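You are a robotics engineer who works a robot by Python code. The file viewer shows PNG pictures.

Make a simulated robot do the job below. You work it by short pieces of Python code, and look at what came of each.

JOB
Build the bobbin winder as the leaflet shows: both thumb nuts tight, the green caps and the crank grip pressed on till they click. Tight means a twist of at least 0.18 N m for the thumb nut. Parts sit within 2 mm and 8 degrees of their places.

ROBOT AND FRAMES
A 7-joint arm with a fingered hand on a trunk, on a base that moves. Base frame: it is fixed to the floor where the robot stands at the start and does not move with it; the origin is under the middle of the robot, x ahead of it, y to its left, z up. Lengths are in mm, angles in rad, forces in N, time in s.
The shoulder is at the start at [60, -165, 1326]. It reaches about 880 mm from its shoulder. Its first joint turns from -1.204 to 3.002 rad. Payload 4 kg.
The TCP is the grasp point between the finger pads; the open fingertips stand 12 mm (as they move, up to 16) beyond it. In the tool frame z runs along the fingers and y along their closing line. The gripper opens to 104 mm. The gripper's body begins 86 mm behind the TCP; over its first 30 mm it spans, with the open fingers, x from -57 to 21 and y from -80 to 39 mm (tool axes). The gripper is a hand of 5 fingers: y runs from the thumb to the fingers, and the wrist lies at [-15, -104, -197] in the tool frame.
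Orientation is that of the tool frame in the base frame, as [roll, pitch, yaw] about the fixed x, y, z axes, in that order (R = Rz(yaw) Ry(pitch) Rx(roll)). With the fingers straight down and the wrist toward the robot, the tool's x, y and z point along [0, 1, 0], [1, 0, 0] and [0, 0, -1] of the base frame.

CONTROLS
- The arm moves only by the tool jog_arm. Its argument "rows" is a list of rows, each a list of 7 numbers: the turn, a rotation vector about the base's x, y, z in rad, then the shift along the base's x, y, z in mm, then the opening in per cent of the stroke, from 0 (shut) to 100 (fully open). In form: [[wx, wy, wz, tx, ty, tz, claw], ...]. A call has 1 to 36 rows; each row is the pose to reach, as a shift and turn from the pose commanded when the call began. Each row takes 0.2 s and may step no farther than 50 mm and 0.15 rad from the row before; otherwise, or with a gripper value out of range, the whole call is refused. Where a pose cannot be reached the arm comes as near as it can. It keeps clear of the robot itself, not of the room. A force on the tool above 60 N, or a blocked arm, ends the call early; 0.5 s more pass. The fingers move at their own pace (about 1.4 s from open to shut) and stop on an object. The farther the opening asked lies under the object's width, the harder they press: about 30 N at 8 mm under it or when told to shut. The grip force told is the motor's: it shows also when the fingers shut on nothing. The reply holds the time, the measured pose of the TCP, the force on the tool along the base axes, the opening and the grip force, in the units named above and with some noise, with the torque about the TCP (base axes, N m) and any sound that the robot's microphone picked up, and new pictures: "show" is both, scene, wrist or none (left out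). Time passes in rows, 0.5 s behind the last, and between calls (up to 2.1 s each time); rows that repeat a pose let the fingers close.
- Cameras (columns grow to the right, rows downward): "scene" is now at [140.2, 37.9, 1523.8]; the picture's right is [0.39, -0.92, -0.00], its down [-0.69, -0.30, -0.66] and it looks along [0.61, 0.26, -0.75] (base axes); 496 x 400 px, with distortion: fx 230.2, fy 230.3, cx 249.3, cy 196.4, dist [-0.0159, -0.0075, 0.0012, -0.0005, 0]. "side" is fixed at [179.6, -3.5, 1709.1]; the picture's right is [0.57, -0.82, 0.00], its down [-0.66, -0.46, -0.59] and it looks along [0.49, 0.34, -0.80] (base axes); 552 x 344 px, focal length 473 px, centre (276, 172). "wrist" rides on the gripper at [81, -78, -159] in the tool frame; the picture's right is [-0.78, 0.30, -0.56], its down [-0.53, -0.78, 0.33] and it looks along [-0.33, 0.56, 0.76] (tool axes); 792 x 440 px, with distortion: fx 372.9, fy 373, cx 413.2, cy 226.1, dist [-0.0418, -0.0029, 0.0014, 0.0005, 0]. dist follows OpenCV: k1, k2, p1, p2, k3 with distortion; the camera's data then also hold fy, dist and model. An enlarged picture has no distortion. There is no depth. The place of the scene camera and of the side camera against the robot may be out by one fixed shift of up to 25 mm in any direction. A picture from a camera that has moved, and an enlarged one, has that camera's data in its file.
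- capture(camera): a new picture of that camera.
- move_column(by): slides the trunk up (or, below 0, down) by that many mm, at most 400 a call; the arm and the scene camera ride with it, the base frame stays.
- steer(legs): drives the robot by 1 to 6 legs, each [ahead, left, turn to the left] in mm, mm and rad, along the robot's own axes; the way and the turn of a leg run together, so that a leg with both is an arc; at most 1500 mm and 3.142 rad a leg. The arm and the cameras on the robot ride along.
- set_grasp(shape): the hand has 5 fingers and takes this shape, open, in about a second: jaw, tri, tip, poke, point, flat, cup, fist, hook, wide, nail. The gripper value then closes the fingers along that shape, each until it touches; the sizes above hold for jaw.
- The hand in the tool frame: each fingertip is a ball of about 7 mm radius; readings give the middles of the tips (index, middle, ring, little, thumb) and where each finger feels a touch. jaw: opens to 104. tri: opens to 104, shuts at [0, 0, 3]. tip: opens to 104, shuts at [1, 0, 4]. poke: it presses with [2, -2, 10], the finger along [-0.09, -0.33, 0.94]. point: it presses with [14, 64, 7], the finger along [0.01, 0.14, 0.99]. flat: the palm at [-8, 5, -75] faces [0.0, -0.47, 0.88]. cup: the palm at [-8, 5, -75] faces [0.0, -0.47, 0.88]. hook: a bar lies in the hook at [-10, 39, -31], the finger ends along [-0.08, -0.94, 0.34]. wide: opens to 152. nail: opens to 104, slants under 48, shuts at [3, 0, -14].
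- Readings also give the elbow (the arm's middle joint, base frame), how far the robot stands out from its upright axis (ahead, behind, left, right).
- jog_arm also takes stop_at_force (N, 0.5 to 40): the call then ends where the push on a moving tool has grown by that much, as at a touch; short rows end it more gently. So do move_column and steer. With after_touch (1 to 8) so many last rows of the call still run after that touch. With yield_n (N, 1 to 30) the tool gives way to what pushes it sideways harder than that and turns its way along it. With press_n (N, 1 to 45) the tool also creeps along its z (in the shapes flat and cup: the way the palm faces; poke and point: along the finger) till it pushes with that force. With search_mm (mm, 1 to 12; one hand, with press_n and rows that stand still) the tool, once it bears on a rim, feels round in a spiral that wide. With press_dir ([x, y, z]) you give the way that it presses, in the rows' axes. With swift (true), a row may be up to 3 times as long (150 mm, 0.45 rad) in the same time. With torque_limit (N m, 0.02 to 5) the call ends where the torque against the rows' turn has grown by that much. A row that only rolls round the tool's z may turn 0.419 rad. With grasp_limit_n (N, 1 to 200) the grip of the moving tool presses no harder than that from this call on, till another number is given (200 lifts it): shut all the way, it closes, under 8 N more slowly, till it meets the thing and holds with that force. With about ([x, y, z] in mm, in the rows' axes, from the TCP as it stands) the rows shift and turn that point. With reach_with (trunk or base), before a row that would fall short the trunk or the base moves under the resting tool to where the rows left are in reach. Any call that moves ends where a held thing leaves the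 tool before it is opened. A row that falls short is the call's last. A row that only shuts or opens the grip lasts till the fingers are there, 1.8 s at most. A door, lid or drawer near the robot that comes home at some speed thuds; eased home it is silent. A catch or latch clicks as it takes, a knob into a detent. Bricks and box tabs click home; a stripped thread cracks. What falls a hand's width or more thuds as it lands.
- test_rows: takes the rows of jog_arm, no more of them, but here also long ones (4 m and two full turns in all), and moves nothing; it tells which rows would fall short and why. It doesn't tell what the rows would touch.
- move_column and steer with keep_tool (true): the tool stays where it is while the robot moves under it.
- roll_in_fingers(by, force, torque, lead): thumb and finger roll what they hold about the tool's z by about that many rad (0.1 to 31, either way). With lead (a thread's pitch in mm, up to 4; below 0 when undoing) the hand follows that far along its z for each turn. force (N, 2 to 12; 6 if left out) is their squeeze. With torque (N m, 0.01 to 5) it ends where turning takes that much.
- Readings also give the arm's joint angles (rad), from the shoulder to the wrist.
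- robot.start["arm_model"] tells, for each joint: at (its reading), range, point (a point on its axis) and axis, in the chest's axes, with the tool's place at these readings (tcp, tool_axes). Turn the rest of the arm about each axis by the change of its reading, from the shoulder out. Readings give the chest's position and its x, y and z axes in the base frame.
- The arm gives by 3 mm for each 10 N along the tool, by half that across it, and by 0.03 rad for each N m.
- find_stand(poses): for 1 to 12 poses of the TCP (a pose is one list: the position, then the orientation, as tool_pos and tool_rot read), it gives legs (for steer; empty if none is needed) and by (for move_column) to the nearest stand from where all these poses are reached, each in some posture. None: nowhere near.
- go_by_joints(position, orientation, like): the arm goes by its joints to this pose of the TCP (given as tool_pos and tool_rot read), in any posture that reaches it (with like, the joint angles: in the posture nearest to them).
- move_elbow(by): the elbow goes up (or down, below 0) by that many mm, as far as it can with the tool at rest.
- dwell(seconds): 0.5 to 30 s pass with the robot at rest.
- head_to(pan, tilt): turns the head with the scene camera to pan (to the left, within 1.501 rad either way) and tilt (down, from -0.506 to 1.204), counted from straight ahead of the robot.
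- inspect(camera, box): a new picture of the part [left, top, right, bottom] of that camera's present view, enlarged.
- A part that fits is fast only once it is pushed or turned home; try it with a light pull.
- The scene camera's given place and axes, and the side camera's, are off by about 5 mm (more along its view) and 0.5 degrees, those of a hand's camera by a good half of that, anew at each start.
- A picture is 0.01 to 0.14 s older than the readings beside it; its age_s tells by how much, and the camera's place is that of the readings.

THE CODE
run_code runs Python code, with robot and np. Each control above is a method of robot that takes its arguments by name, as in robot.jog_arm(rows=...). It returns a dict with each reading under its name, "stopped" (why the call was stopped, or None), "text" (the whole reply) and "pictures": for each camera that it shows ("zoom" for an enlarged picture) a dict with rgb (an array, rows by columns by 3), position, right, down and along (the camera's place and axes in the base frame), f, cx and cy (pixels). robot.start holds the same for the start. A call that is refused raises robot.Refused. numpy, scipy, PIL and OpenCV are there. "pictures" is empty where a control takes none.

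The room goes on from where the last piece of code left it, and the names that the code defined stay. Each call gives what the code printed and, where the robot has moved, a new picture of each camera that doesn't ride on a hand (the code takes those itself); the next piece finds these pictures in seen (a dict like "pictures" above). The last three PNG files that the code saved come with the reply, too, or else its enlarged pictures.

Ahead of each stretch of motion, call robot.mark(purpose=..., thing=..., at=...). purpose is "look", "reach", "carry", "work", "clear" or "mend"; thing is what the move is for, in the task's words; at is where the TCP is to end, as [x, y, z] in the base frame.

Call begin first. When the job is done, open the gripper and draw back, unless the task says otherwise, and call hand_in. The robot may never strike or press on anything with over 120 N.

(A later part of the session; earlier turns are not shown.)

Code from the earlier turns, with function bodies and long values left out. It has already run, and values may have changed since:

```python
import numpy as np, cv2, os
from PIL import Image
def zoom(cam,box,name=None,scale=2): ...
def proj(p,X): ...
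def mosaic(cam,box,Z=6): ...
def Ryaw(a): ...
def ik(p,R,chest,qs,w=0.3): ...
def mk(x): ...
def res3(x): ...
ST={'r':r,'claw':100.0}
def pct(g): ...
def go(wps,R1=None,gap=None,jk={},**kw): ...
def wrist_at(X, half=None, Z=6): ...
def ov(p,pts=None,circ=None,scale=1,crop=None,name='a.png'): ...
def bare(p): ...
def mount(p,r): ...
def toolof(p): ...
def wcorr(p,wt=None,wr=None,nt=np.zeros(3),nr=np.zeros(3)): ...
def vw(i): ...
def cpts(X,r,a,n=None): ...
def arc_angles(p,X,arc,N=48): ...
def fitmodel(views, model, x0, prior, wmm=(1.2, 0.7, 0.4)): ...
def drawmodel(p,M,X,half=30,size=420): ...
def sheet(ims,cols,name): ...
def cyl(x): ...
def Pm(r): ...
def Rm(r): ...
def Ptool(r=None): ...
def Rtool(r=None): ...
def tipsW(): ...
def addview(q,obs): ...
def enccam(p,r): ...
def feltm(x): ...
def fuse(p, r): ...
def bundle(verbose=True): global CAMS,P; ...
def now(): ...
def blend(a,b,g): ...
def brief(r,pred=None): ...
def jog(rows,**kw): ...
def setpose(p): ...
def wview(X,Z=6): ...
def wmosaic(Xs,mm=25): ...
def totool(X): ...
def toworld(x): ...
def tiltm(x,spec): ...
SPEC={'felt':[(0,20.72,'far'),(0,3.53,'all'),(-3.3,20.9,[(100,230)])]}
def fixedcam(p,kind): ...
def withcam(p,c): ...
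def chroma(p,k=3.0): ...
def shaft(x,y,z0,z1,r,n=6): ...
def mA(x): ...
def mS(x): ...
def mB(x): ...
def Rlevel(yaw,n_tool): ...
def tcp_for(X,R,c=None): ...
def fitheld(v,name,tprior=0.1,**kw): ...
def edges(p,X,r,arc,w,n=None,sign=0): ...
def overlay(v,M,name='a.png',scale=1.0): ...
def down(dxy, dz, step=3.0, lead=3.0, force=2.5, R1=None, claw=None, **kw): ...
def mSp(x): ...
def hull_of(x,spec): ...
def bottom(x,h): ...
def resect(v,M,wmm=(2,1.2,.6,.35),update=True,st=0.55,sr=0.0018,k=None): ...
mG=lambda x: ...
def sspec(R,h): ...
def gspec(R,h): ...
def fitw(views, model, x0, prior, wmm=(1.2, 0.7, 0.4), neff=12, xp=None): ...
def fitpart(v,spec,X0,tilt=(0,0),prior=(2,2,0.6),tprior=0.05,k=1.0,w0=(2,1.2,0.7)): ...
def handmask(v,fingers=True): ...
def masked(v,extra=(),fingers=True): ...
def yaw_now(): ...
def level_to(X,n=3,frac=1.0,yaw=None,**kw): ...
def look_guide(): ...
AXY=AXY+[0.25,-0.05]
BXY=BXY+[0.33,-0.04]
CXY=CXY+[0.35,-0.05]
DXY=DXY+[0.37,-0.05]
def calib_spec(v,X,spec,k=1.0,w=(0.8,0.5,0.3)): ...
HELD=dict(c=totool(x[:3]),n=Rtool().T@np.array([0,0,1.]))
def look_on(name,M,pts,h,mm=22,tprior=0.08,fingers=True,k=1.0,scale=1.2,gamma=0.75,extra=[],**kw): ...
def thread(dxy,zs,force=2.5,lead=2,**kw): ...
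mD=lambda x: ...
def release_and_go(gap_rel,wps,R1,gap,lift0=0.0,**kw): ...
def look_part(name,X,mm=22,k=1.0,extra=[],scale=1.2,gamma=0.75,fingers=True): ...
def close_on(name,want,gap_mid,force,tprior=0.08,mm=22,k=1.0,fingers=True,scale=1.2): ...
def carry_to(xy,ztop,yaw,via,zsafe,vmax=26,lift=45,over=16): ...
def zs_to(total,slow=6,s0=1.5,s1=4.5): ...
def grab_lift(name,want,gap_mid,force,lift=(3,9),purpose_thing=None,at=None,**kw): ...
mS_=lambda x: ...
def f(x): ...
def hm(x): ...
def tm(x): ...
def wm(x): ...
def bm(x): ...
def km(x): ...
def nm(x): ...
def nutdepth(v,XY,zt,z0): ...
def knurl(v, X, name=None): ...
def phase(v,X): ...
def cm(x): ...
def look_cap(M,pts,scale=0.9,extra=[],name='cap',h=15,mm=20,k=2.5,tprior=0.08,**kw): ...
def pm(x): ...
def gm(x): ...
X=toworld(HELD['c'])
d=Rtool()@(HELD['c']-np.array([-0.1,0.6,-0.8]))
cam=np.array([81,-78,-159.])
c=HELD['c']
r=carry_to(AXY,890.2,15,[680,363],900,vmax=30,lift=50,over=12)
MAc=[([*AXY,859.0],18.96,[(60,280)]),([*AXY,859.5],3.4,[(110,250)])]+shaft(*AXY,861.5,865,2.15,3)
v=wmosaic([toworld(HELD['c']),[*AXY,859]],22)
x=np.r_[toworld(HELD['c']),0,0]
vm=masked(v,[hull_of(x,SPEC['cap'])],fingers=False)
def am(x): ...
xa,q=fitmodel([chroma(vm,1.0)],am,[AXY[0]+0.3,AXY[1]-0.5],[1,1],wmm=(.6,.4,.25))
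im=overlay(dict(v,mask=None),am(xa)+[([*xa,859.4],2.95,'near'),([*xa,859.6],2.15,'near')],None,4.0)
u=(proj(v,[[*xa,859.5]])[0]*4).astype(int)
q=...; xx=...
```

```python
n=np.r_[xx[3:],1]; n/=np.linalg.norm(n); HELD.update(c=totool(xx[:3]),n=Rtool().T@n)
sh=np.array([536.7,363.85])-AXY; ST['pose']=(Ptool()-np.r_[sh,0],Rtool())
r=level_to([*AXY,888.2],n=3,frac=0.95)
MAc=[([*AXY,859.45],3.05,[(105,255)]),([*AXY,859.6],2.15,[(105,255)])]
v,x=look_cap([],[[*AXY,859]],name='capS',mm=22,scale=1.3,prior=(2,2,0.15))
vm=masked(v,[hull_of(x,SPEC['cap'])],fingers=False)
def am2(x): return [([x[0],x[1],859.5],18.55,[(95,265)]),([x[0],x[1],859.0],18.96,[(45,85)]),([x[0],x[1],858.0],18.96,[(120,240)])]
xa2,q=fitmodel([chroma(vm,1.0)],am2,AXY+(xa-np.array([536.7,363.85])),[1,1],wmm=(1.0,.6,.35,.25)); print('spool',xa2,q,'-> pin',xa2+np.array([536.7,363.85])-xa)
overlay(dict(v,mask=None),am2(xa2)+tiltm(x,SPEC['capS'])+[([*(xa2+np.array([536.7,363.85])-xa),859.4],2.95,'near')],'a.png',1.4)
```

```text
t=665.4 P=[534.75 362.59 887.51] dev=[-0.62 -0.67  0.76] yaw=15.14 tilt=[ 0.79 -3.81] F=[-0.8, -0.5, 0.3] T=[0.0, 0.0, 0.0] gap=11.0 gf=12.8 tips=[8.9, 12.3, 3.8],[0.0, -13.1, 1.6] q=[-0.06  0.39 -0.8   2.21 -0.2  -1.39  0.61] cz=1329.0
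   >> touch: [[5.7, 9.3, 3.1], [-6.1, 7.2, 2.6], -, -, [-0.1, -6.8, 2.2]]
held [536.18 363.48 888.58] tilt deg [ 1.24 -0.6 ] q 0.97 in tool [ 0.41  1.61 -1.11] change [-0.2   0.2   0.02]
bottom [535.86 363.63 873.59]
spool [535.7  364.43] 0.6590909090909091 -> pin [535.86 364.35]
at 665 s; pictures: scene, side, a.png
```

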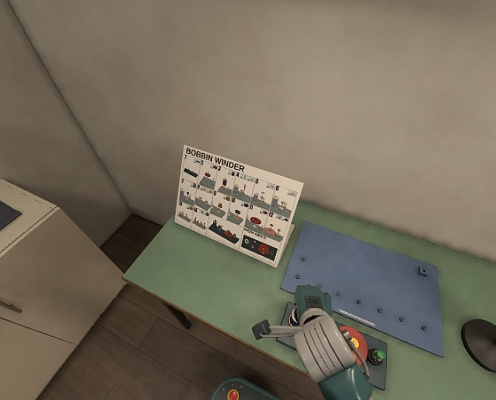

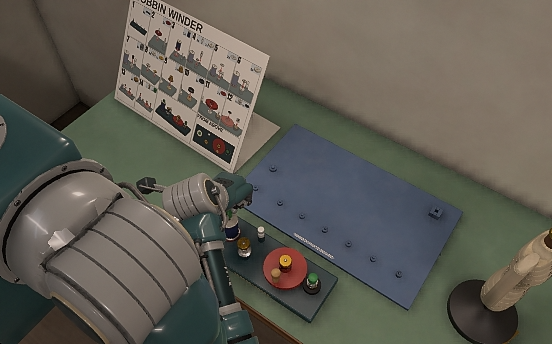

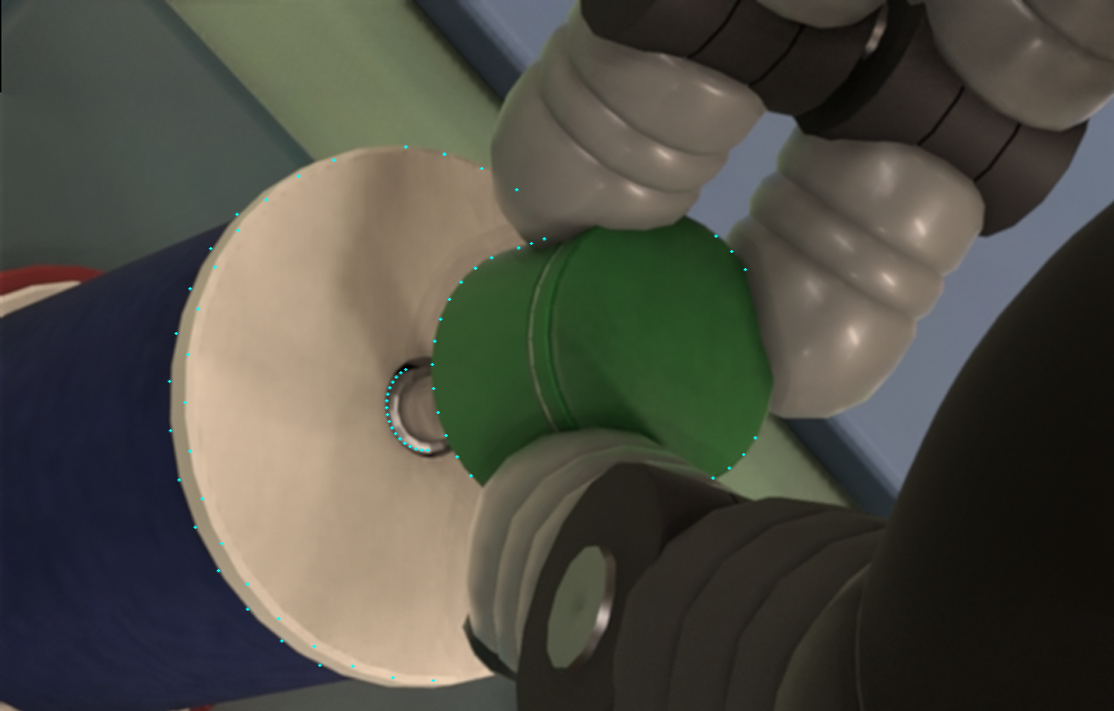

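```python
zs=[0.8,2.2,3.6,5,6.5,8,9.5,11,12.2,13]
r=thread([-0.08,0.55],zs,lead=2,force=4)
v,x=look_cap([],[[*AXY,859]],name='capS',mm=22,scale=1.3,prior=(2,2,0.15),extra=am2(xa2))
```

```text
t=668.2 P=[534.97 363.04 874.1 ] dev=[ 0.6  -0.19 -0.81] yaw=15.14 tilt=[ 0.89 -3.78] F=[0.5, -2.1, 2.1] T=[-0.01, 0.02, -0.04] gap=10.9 gf=13.3 tips=[8.6, 10.8, 3.4],[-1.3, -11.7, 1.6] q=[-0.07  0.39 -0.81  2.17 -0.22 -1.35  0.62] cz=1329.0
   >> touch: [[5.8, 7.8, 3.2], [-6.0, 6.6, 3.3], -, -, [-0.5, -6.6, 1.7]]
held [536.96 363.26 875.21] tilt deg [ 2.24 -1.21] q 0.93 in tool [-0.39  1.97 -1.09] change [-0.79  0.36  0.02]
bottom [536.37 363.58 860.22]
at 668 s; pictures: scene, side, a.png
```

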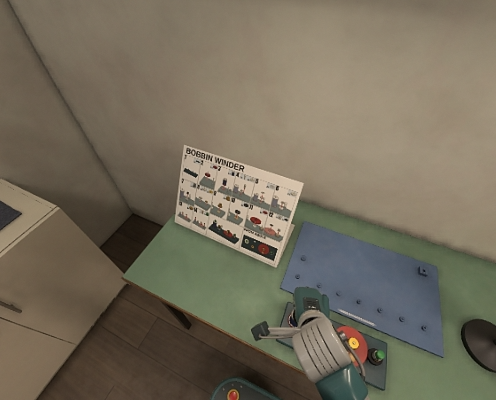

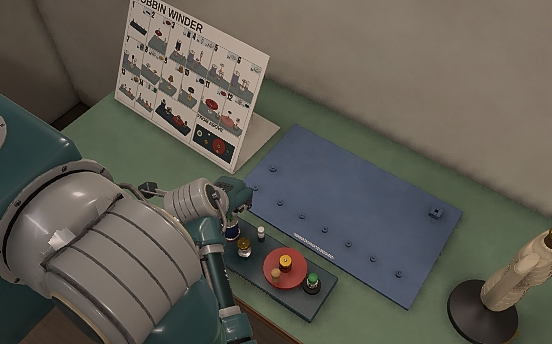

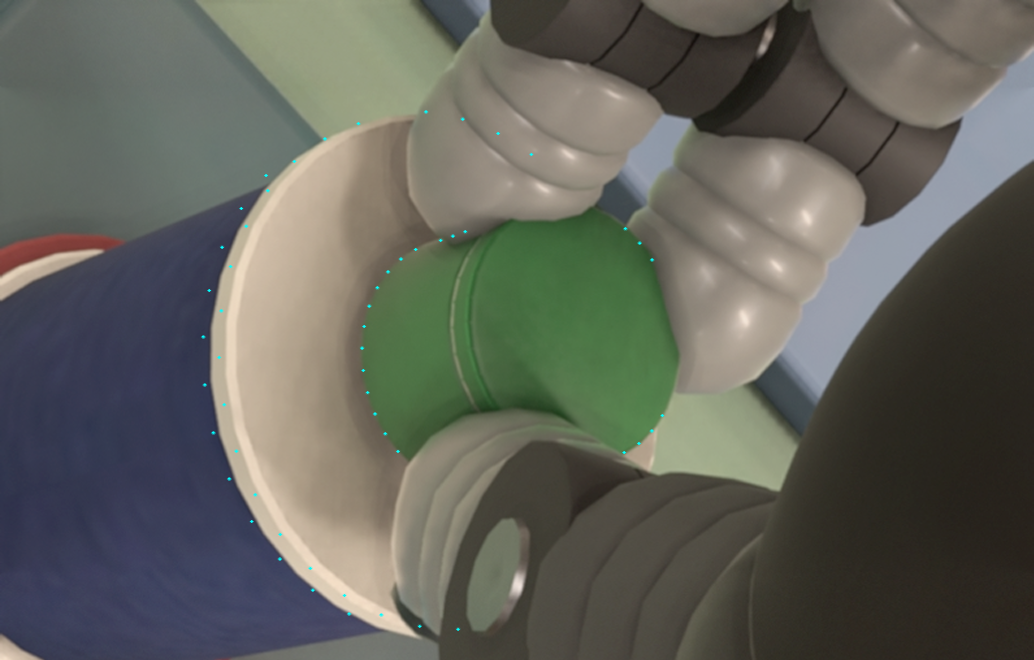

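```python
robot.mark(purpose='work',thing='press the green cap on A till it clicks',at=[535,362.6,873.3])
r=thread([0.0,-0.6],list(np.arange(1,6.1,1.0)),lead=2,force=14)
ST['pose']=now()
v,x=look_cap([],[[*AXY,859]],name='capS',mm=22,scale=1.1,prior=(2,2,0.6),extra=am2(xa2)); print(ST['r']['fingertips'])
```

```text
t=669.7 P=[535.42 363.76 871.85] dev=[0.45 1.32 3.75] yaw=15.18 tilt=[ 1.3  -3.58] F=[0.4, -1.5, 10.1] T=[-0.01, 0.0, -0.02] gap=10.8 gf=12.6 tips=[9.0, 10.4, 2.4],[0.2, -13.0, 3.4] q=[-0.07  0.39 -0.81  2.17 -0.22 -1.33  0.63] cz=1328.8
   >> touch: [[6.5, 7.7, 2.6], [-6.1, 7.0, 2.5], -, -, [0.3, -8.3, 2.1]]
held [537.49 363.54 874.15] tilt deg [ 3.22 -0.9 ] q 0.81 in tool [-0.9   1.95 -2.23] change [-0.52 -0.02 -1.15]
bottom [536.65 363.78 859.17]
[[9.0, 10.4, 2.4], [-8.7, 9.5, 3.1], [-25.2, -4.3, -66.0], [-37.0, -6.3, -69.7], [0.2, -13.0, 3.4]]
at 670 s; pictures: scene, side, a.png
```

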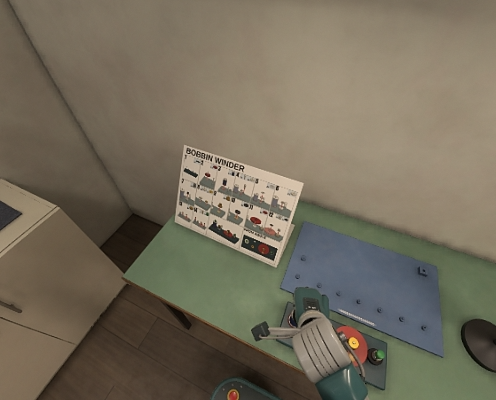

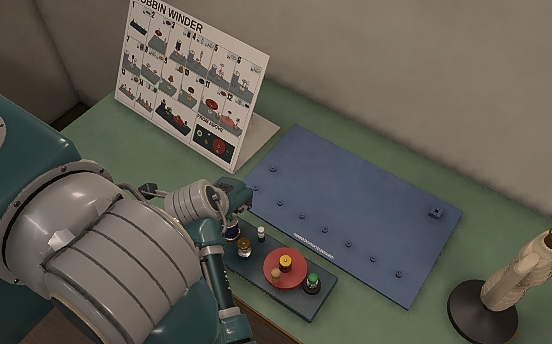

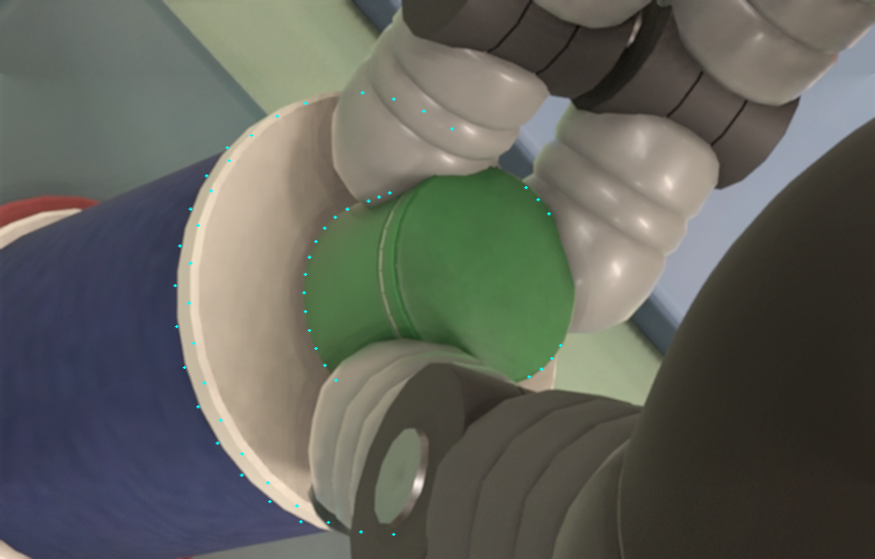

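```python
r=thread([0.0,-0.3],[0.8,1.6,2.3,3.0],lead=2,force=7,grasp_limit_n=17)
ST['pose']=now()
v,x=look_cap([],[[*AXY,859]],name='capS',mm=22,scale=1.1,prior=(2,2,0.6),extra=am2(xa2)); print(ST['r']['fingertips'])
```

```text
t=670.6 P=[535.33 363.89 869.51] dev=[-0.17  0.85  1.31] yaw=15.13 tilt=[ 1.35 -3.51] F=[0.0, -1.8, 12.8] T=[0.03, -0.03, 0.0] gap=10.9 gf=17.2 tips=[8.6, 11.7, 4.0],[-0.2, -11.9, 1.9] q=[-0.07  0.39 -0.81  2.16 -0.22 -1.33  0.63] cz=1328.8
   >> touch: [[5.0, 8.0, 2.8], [-5.7, 7.1, 4.7], -, -, [-1.8, -8.2, 1.8]]
   >> heard: snap
held [536.91 363.95 873.43] tilt deg [ 3.39 -1.8 ] q 0.89 in tool [-0.99  1.54 -3.2 ] change [-0.09 -0.42 -0.97]
bottom [536.02 364.42 858.47]
[[8.6, 11.7, 4.0], [-8.7, 9.5, 3.1], [-25.2, -4.3, -66.0], [-37.0, -6.3, -69.7], [-0.2, -11.9, 1.9]]
at 671 s; pictures: scene, side, a.png
```

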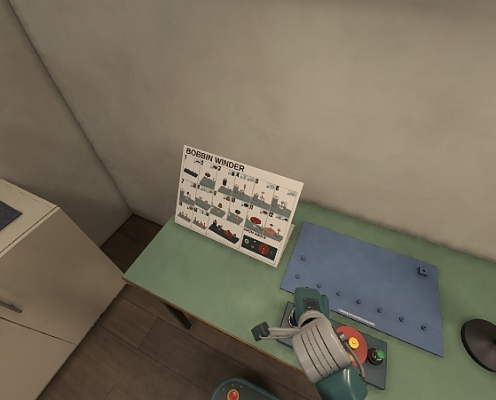

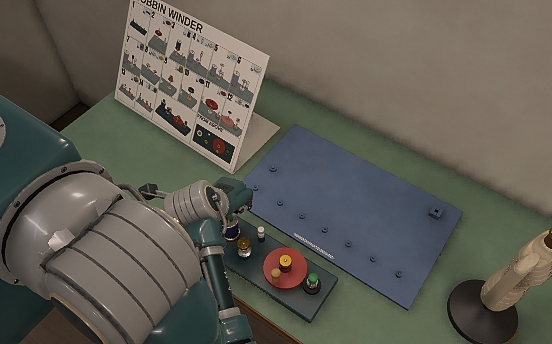

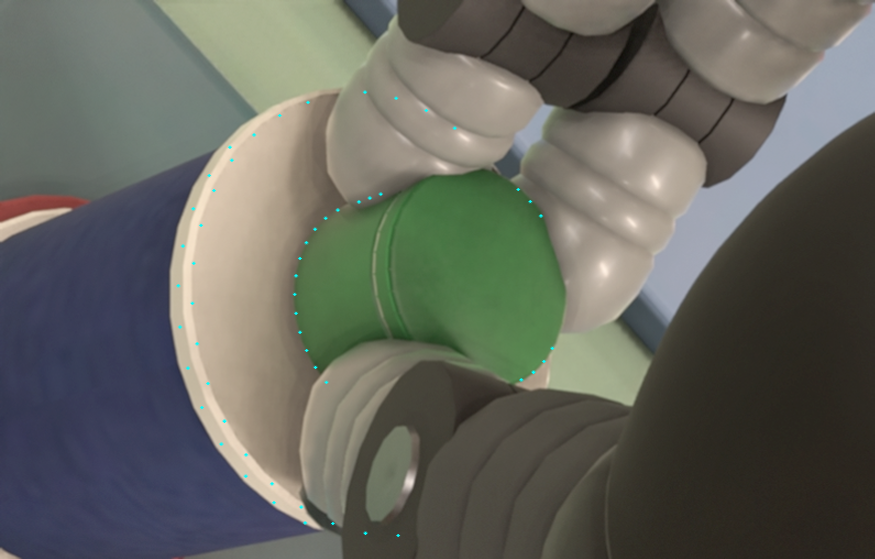

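```python
robot.mark(purpose='work',thing='light pull on the green cap on A',at=[535.2,363,873])
r=jog([[0,0,0,0,0,z,0] for z in (2.8,5.4,7.4,8.7,8.7,8.7,8.7)])
ST['pose']=now()
v,x=look_cap([],[[*AXY,859]],name='capS',mm=22,scale=0.9,prior=(2,2,0.6),extra=am2(xa2))
```

```text
t=672.1 P=[535.39 364.14 871.44] dev=[ 0.14 -0.18 -7.42] yaw=15.27 tilt=[ 0.99 -3.67] F=[1.4, 0.3, -2.2] T=[0.03, -0.01, 0.01] gap=10.3 gf=16.8 tips=[8.0, 11.6, 3.9],[-0.2, -11.9, 1.9] q=[-0.07  0.39 -0.81  2.17 -0.22 -1.34  0.62] cz=1328.0
   >> mean force: [1.89, 0.6, -1.62]
   >> touch: [[4.4, 8.0, 2.9], [-5.9, 7.9, 3.0], -, -, [-0.2, -6.2, 2.2]]
held [537.12 364.48 874.33] tilt deg [ 3.1  -0.87] q 0.93 in tool [-0.31  1.76 -2.87] change [0.68 0.23 0.33]
bottom [536.31 364.71 859.35]
at 672 s; pictures: scene, side, a.png
```

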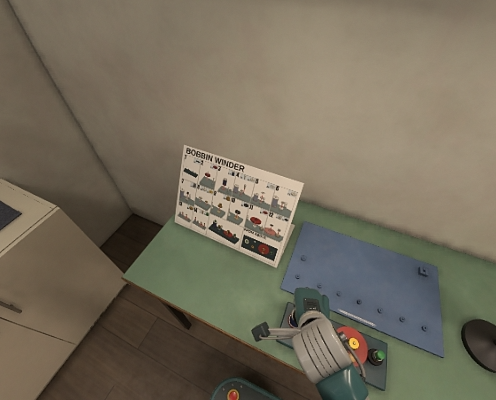

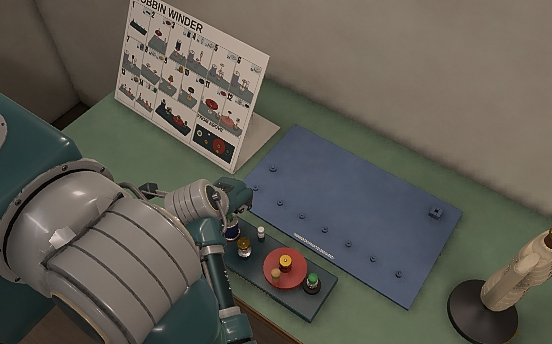

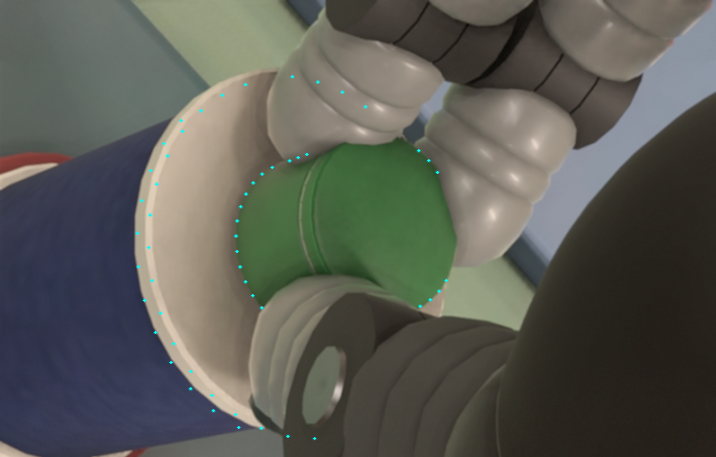

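```python
END=[590,70,960.]
robot.mark(purpose='clear',thing='finished bobbin winder',at=END)
r=jog([[0,0,0,0,0,-0.6,pct(24)],[0,0,0,0,0,-0.6,pct(30)],[0,0,0,0,0,0.5,pct(32)]]); p=Ptool()
r=go([p+[0,0,65],END],Ryaw(-20),gap=104,vmax=36,rnd=35,gapspan=(0.15,0.6),rotspan=(0.15,0.95))
z=zoom('side',[196,198,346,325],'a.png',2)
z=zoom('scene',[272,292,396,396],'b.png',2)
Image.fromarray(robot.capture(camera='wrist')['pictures']['wrist']['rgb']).save('c.png')
```

```text
t=674.1 P=[535.29 363.6  872.52] dev=[-0.2  -1.07  1.15] yaw=15.23 tilt=[ 0.92 -3.71] F=[0.3, 1.1, 0.1] T=[0.02, 0.02, -0.03] gap=31.4 gf=0.0 tips=[8.1, 23.1, 4.1],[0.6, -24.2, 2.6] q=[-0.07  0.39 -0.8   2.17 -0.21 -1.34  0.62] cz=1328.2
t=677.3 P=[589.99  69.61 960.42] dev=[-0.02 -0.78  0.85] yaw=-20.05 tilt=[-0.18 -0.03] F=[-0.1, -0.1, -0.6] T=[0.03, -0.03, 0.0] gap=102.5 gf=0.1 tips=[8.4, 58.0, 3.1],[-0.1, -59.6, 1.9] q=[-0.28  0.75  0.06  2.28  0.32 -1.39  0.77] cz=1329.0
at 677 s; pictures: scene, side, a.png, b.png, c.png
```

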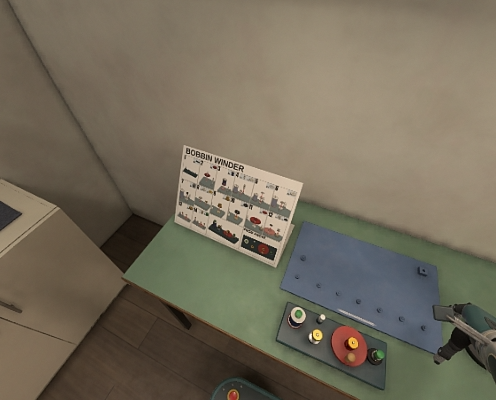

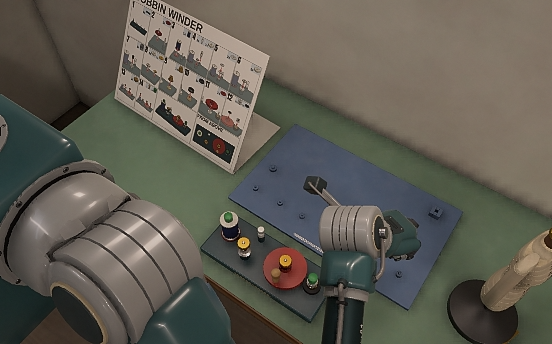

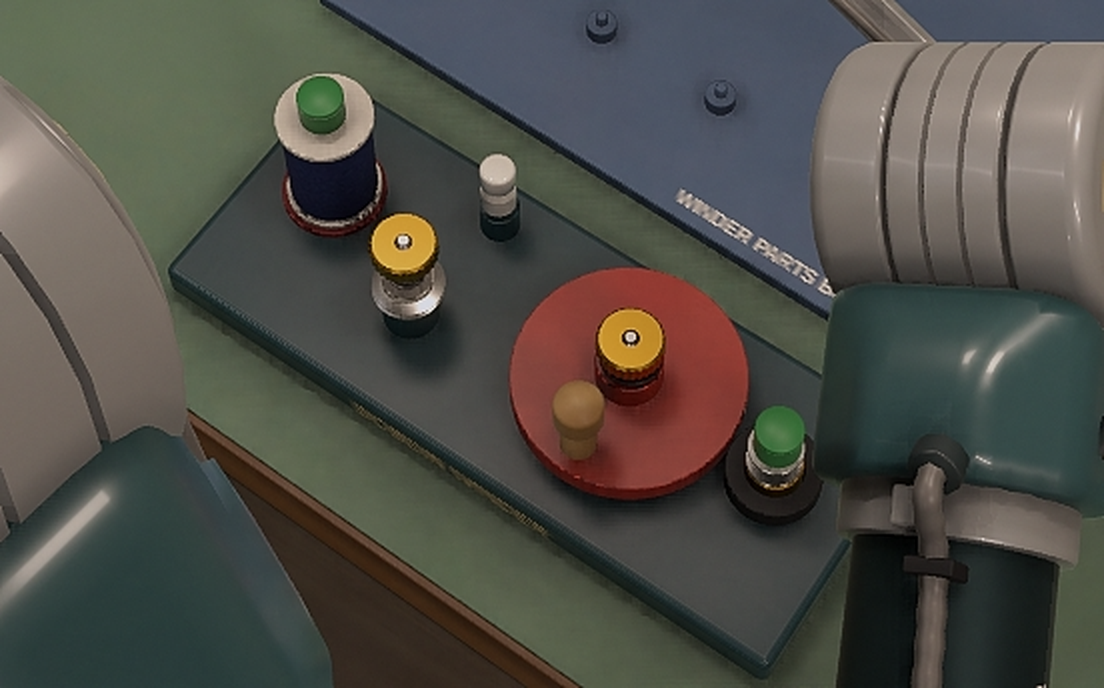

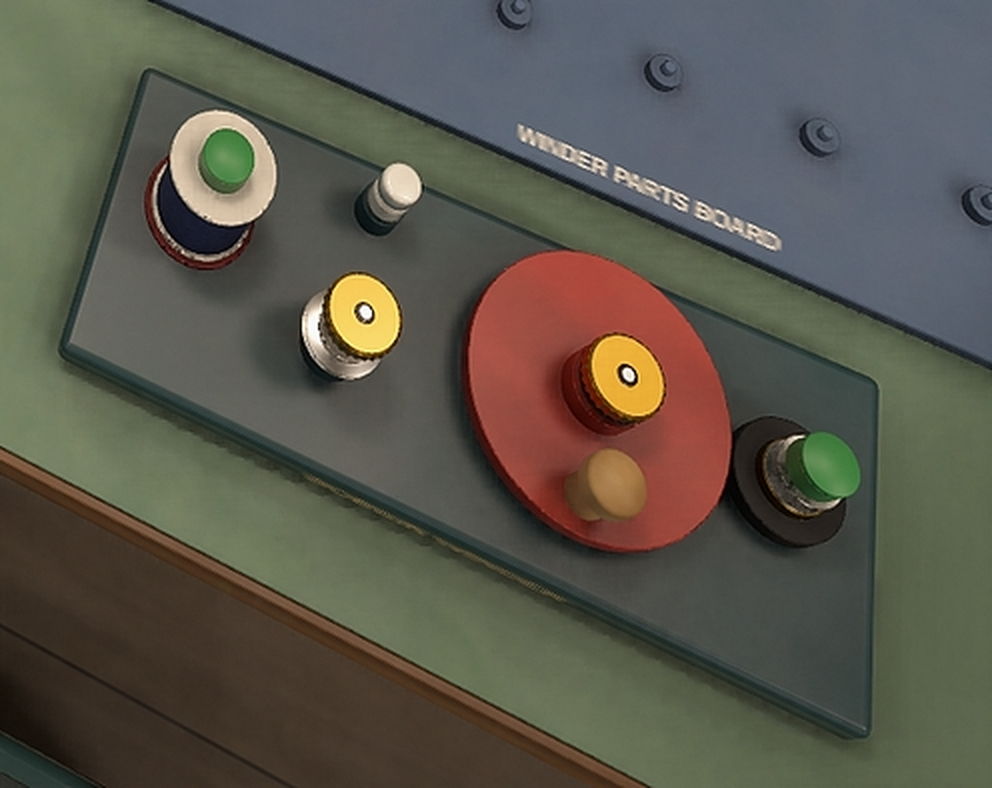

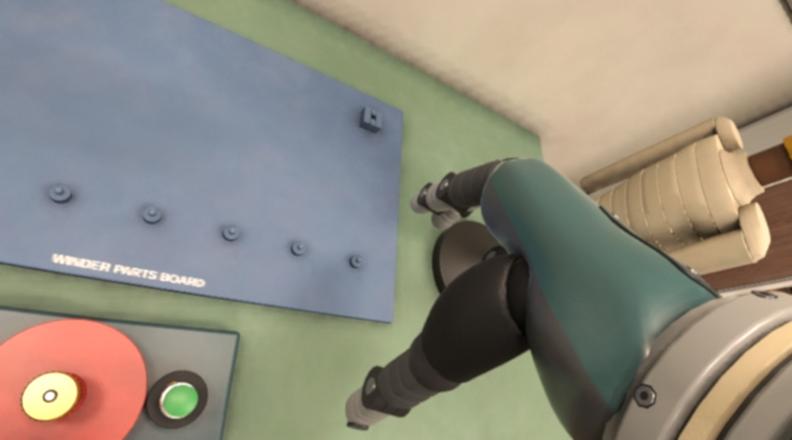

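```python
ms=fixedcam(mosaic('side',[205,203,330,305]),'side')
def at(X,spec): return tiltm([*X,0,0],spec)
capO=[(-1.2,8.87,[(-85,85)]),(-14.6,9.02,[(100,260)])]
gripO=SPEC['grip2']
models={'capA':([*AXY,874.6],capO),'capD':([*DXY,850.3],capO),'grip':([498.6,219.2,852.2],gripO),
 'wheel':([*CXY,830.3],[(-14.48,44.91,[(-85,85)]),(-23.35,44.91,[(100,200)])]),
 'nutB':([*BXY,857.6],[(0,3.34,'all'),(-1,12.45,[(-85,85)]),(-8.65,12.45,[(110,250)])]),'nutC':([*CXY,846.7],[(0,3.34,'all'),(-1,12.45,[(-85,85)]),(-8.65,12.45,[(110,250)])]),
 'spool':([*AXY,859.5],[(-0.5,18.96,'far'),(-55.6,18.9,[(115,240)])]),'tyre':([*DXY,815.2],[(-0.3,18.3,[(-85,-40)]),(-9.6,18.3,[(110,250)])])}
M=[]
for k,(X,sp) in models.items():
    xx,q=fitpart(ms,sp,X,tprior=0.04,k=1.5,prior=(1.5,1.5,0.7),w0=(1.2,.8)); print(k,'offset',np.round(xx[:3]-X,2),'tilt',np.round(np.degrees(xx[3:]),1),round(q,2)); M+=at(X,sp)
overlay(dict(ms,rgb=np.clip(255*(ms['rgb']/255.)**0.75,0,255).astype(np.uint8)),M,'a.png',1.6)
z=zoom('side',[215,203,275,262],'b.png',2); z=zoom('side',[258,242,328,300],'c.png',2)
```

```text
capA offset [ 0.09  0.21 -0.01] tilt [-0.7 -0.6] 1.0
capD offset [ 0.08  0.15 -0.  ] tilt [-0.5  0.1] 1.0
grip offset [-0.18  0.14 -0.03] tilt [-0.  -0.1] 1.0
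wheel offset [-0.44 -0.2   0.08] tilt [-0.8 -0.3] 1.0
nutB offset [-0.08  0.04 -0.11] tilt [0.2 0.2] 0.97
nutC offset [ 0.11  0.13 -0.05] tilt [1.3 1. ] 0.93
spool offset [ 0.41 -0.31  0.  ] tilt [-0.2 -0.1] 1.0
tyre offset [-0.02 -0.16 -0.12] tilt [-0.   0.4] 0.91
at 677 s; pictures: a.png, b.png, c.png
```

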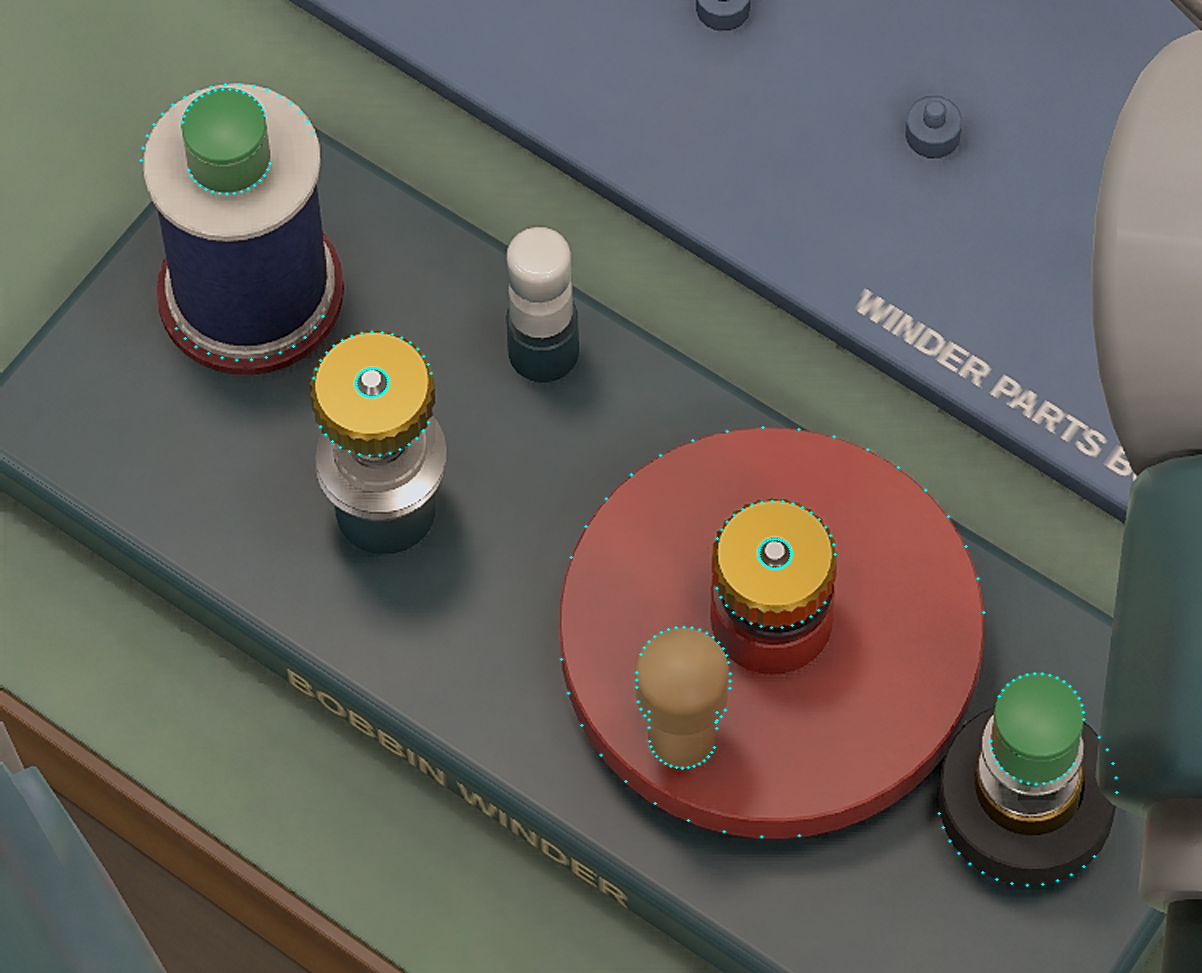

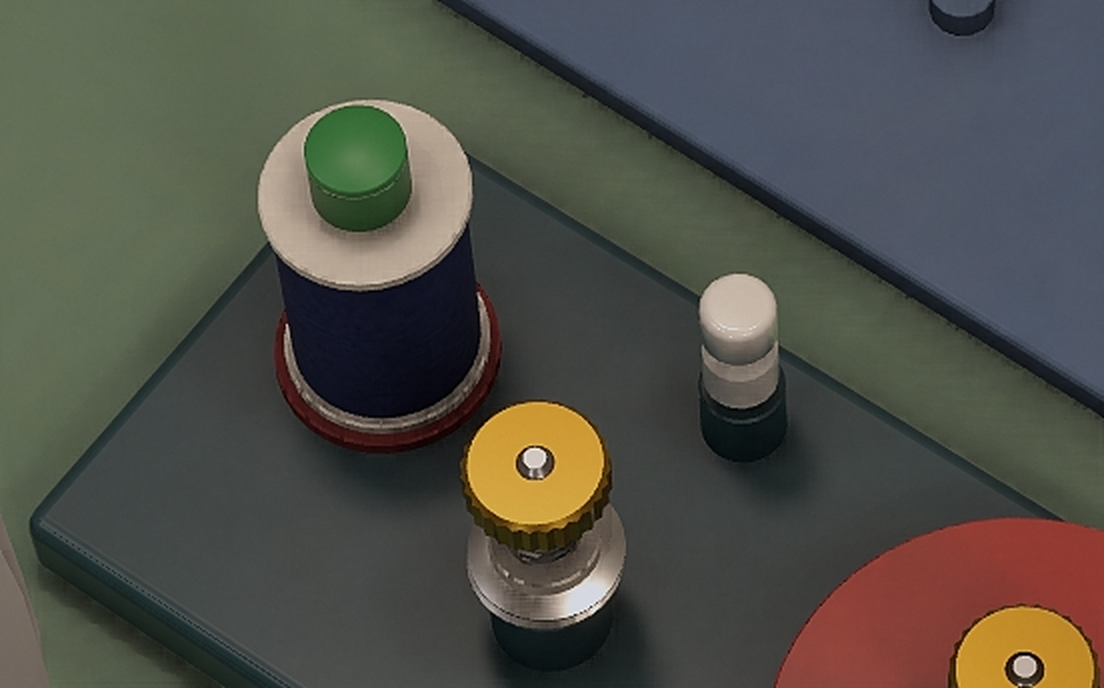

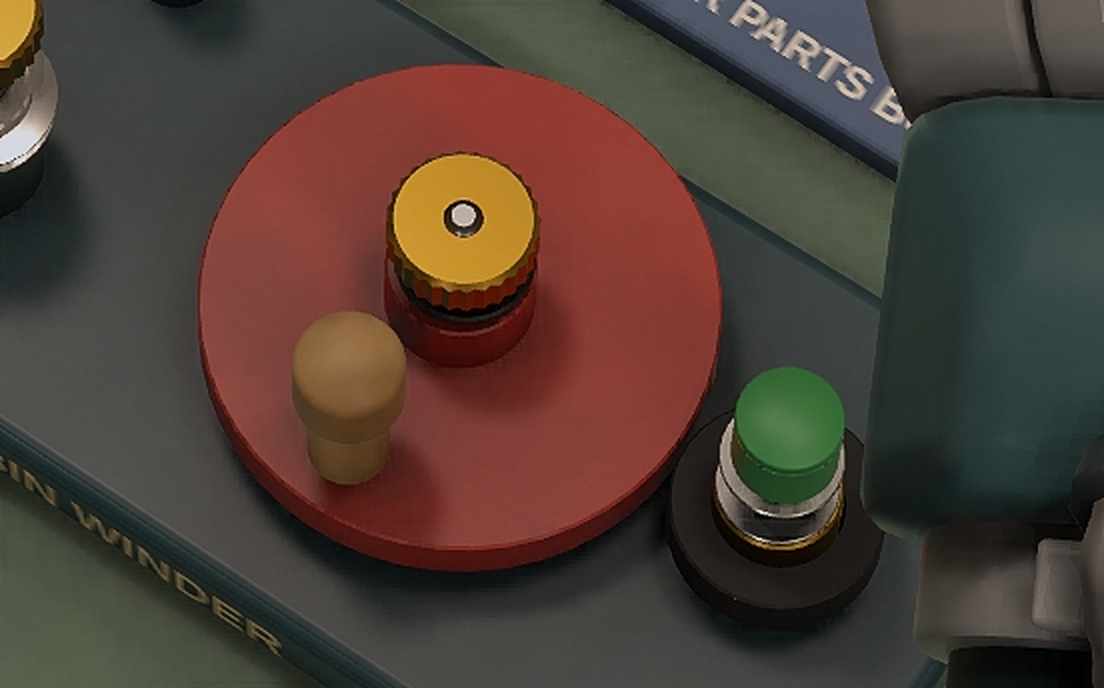

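Request:
hand_in()

```text
Handed in.
```

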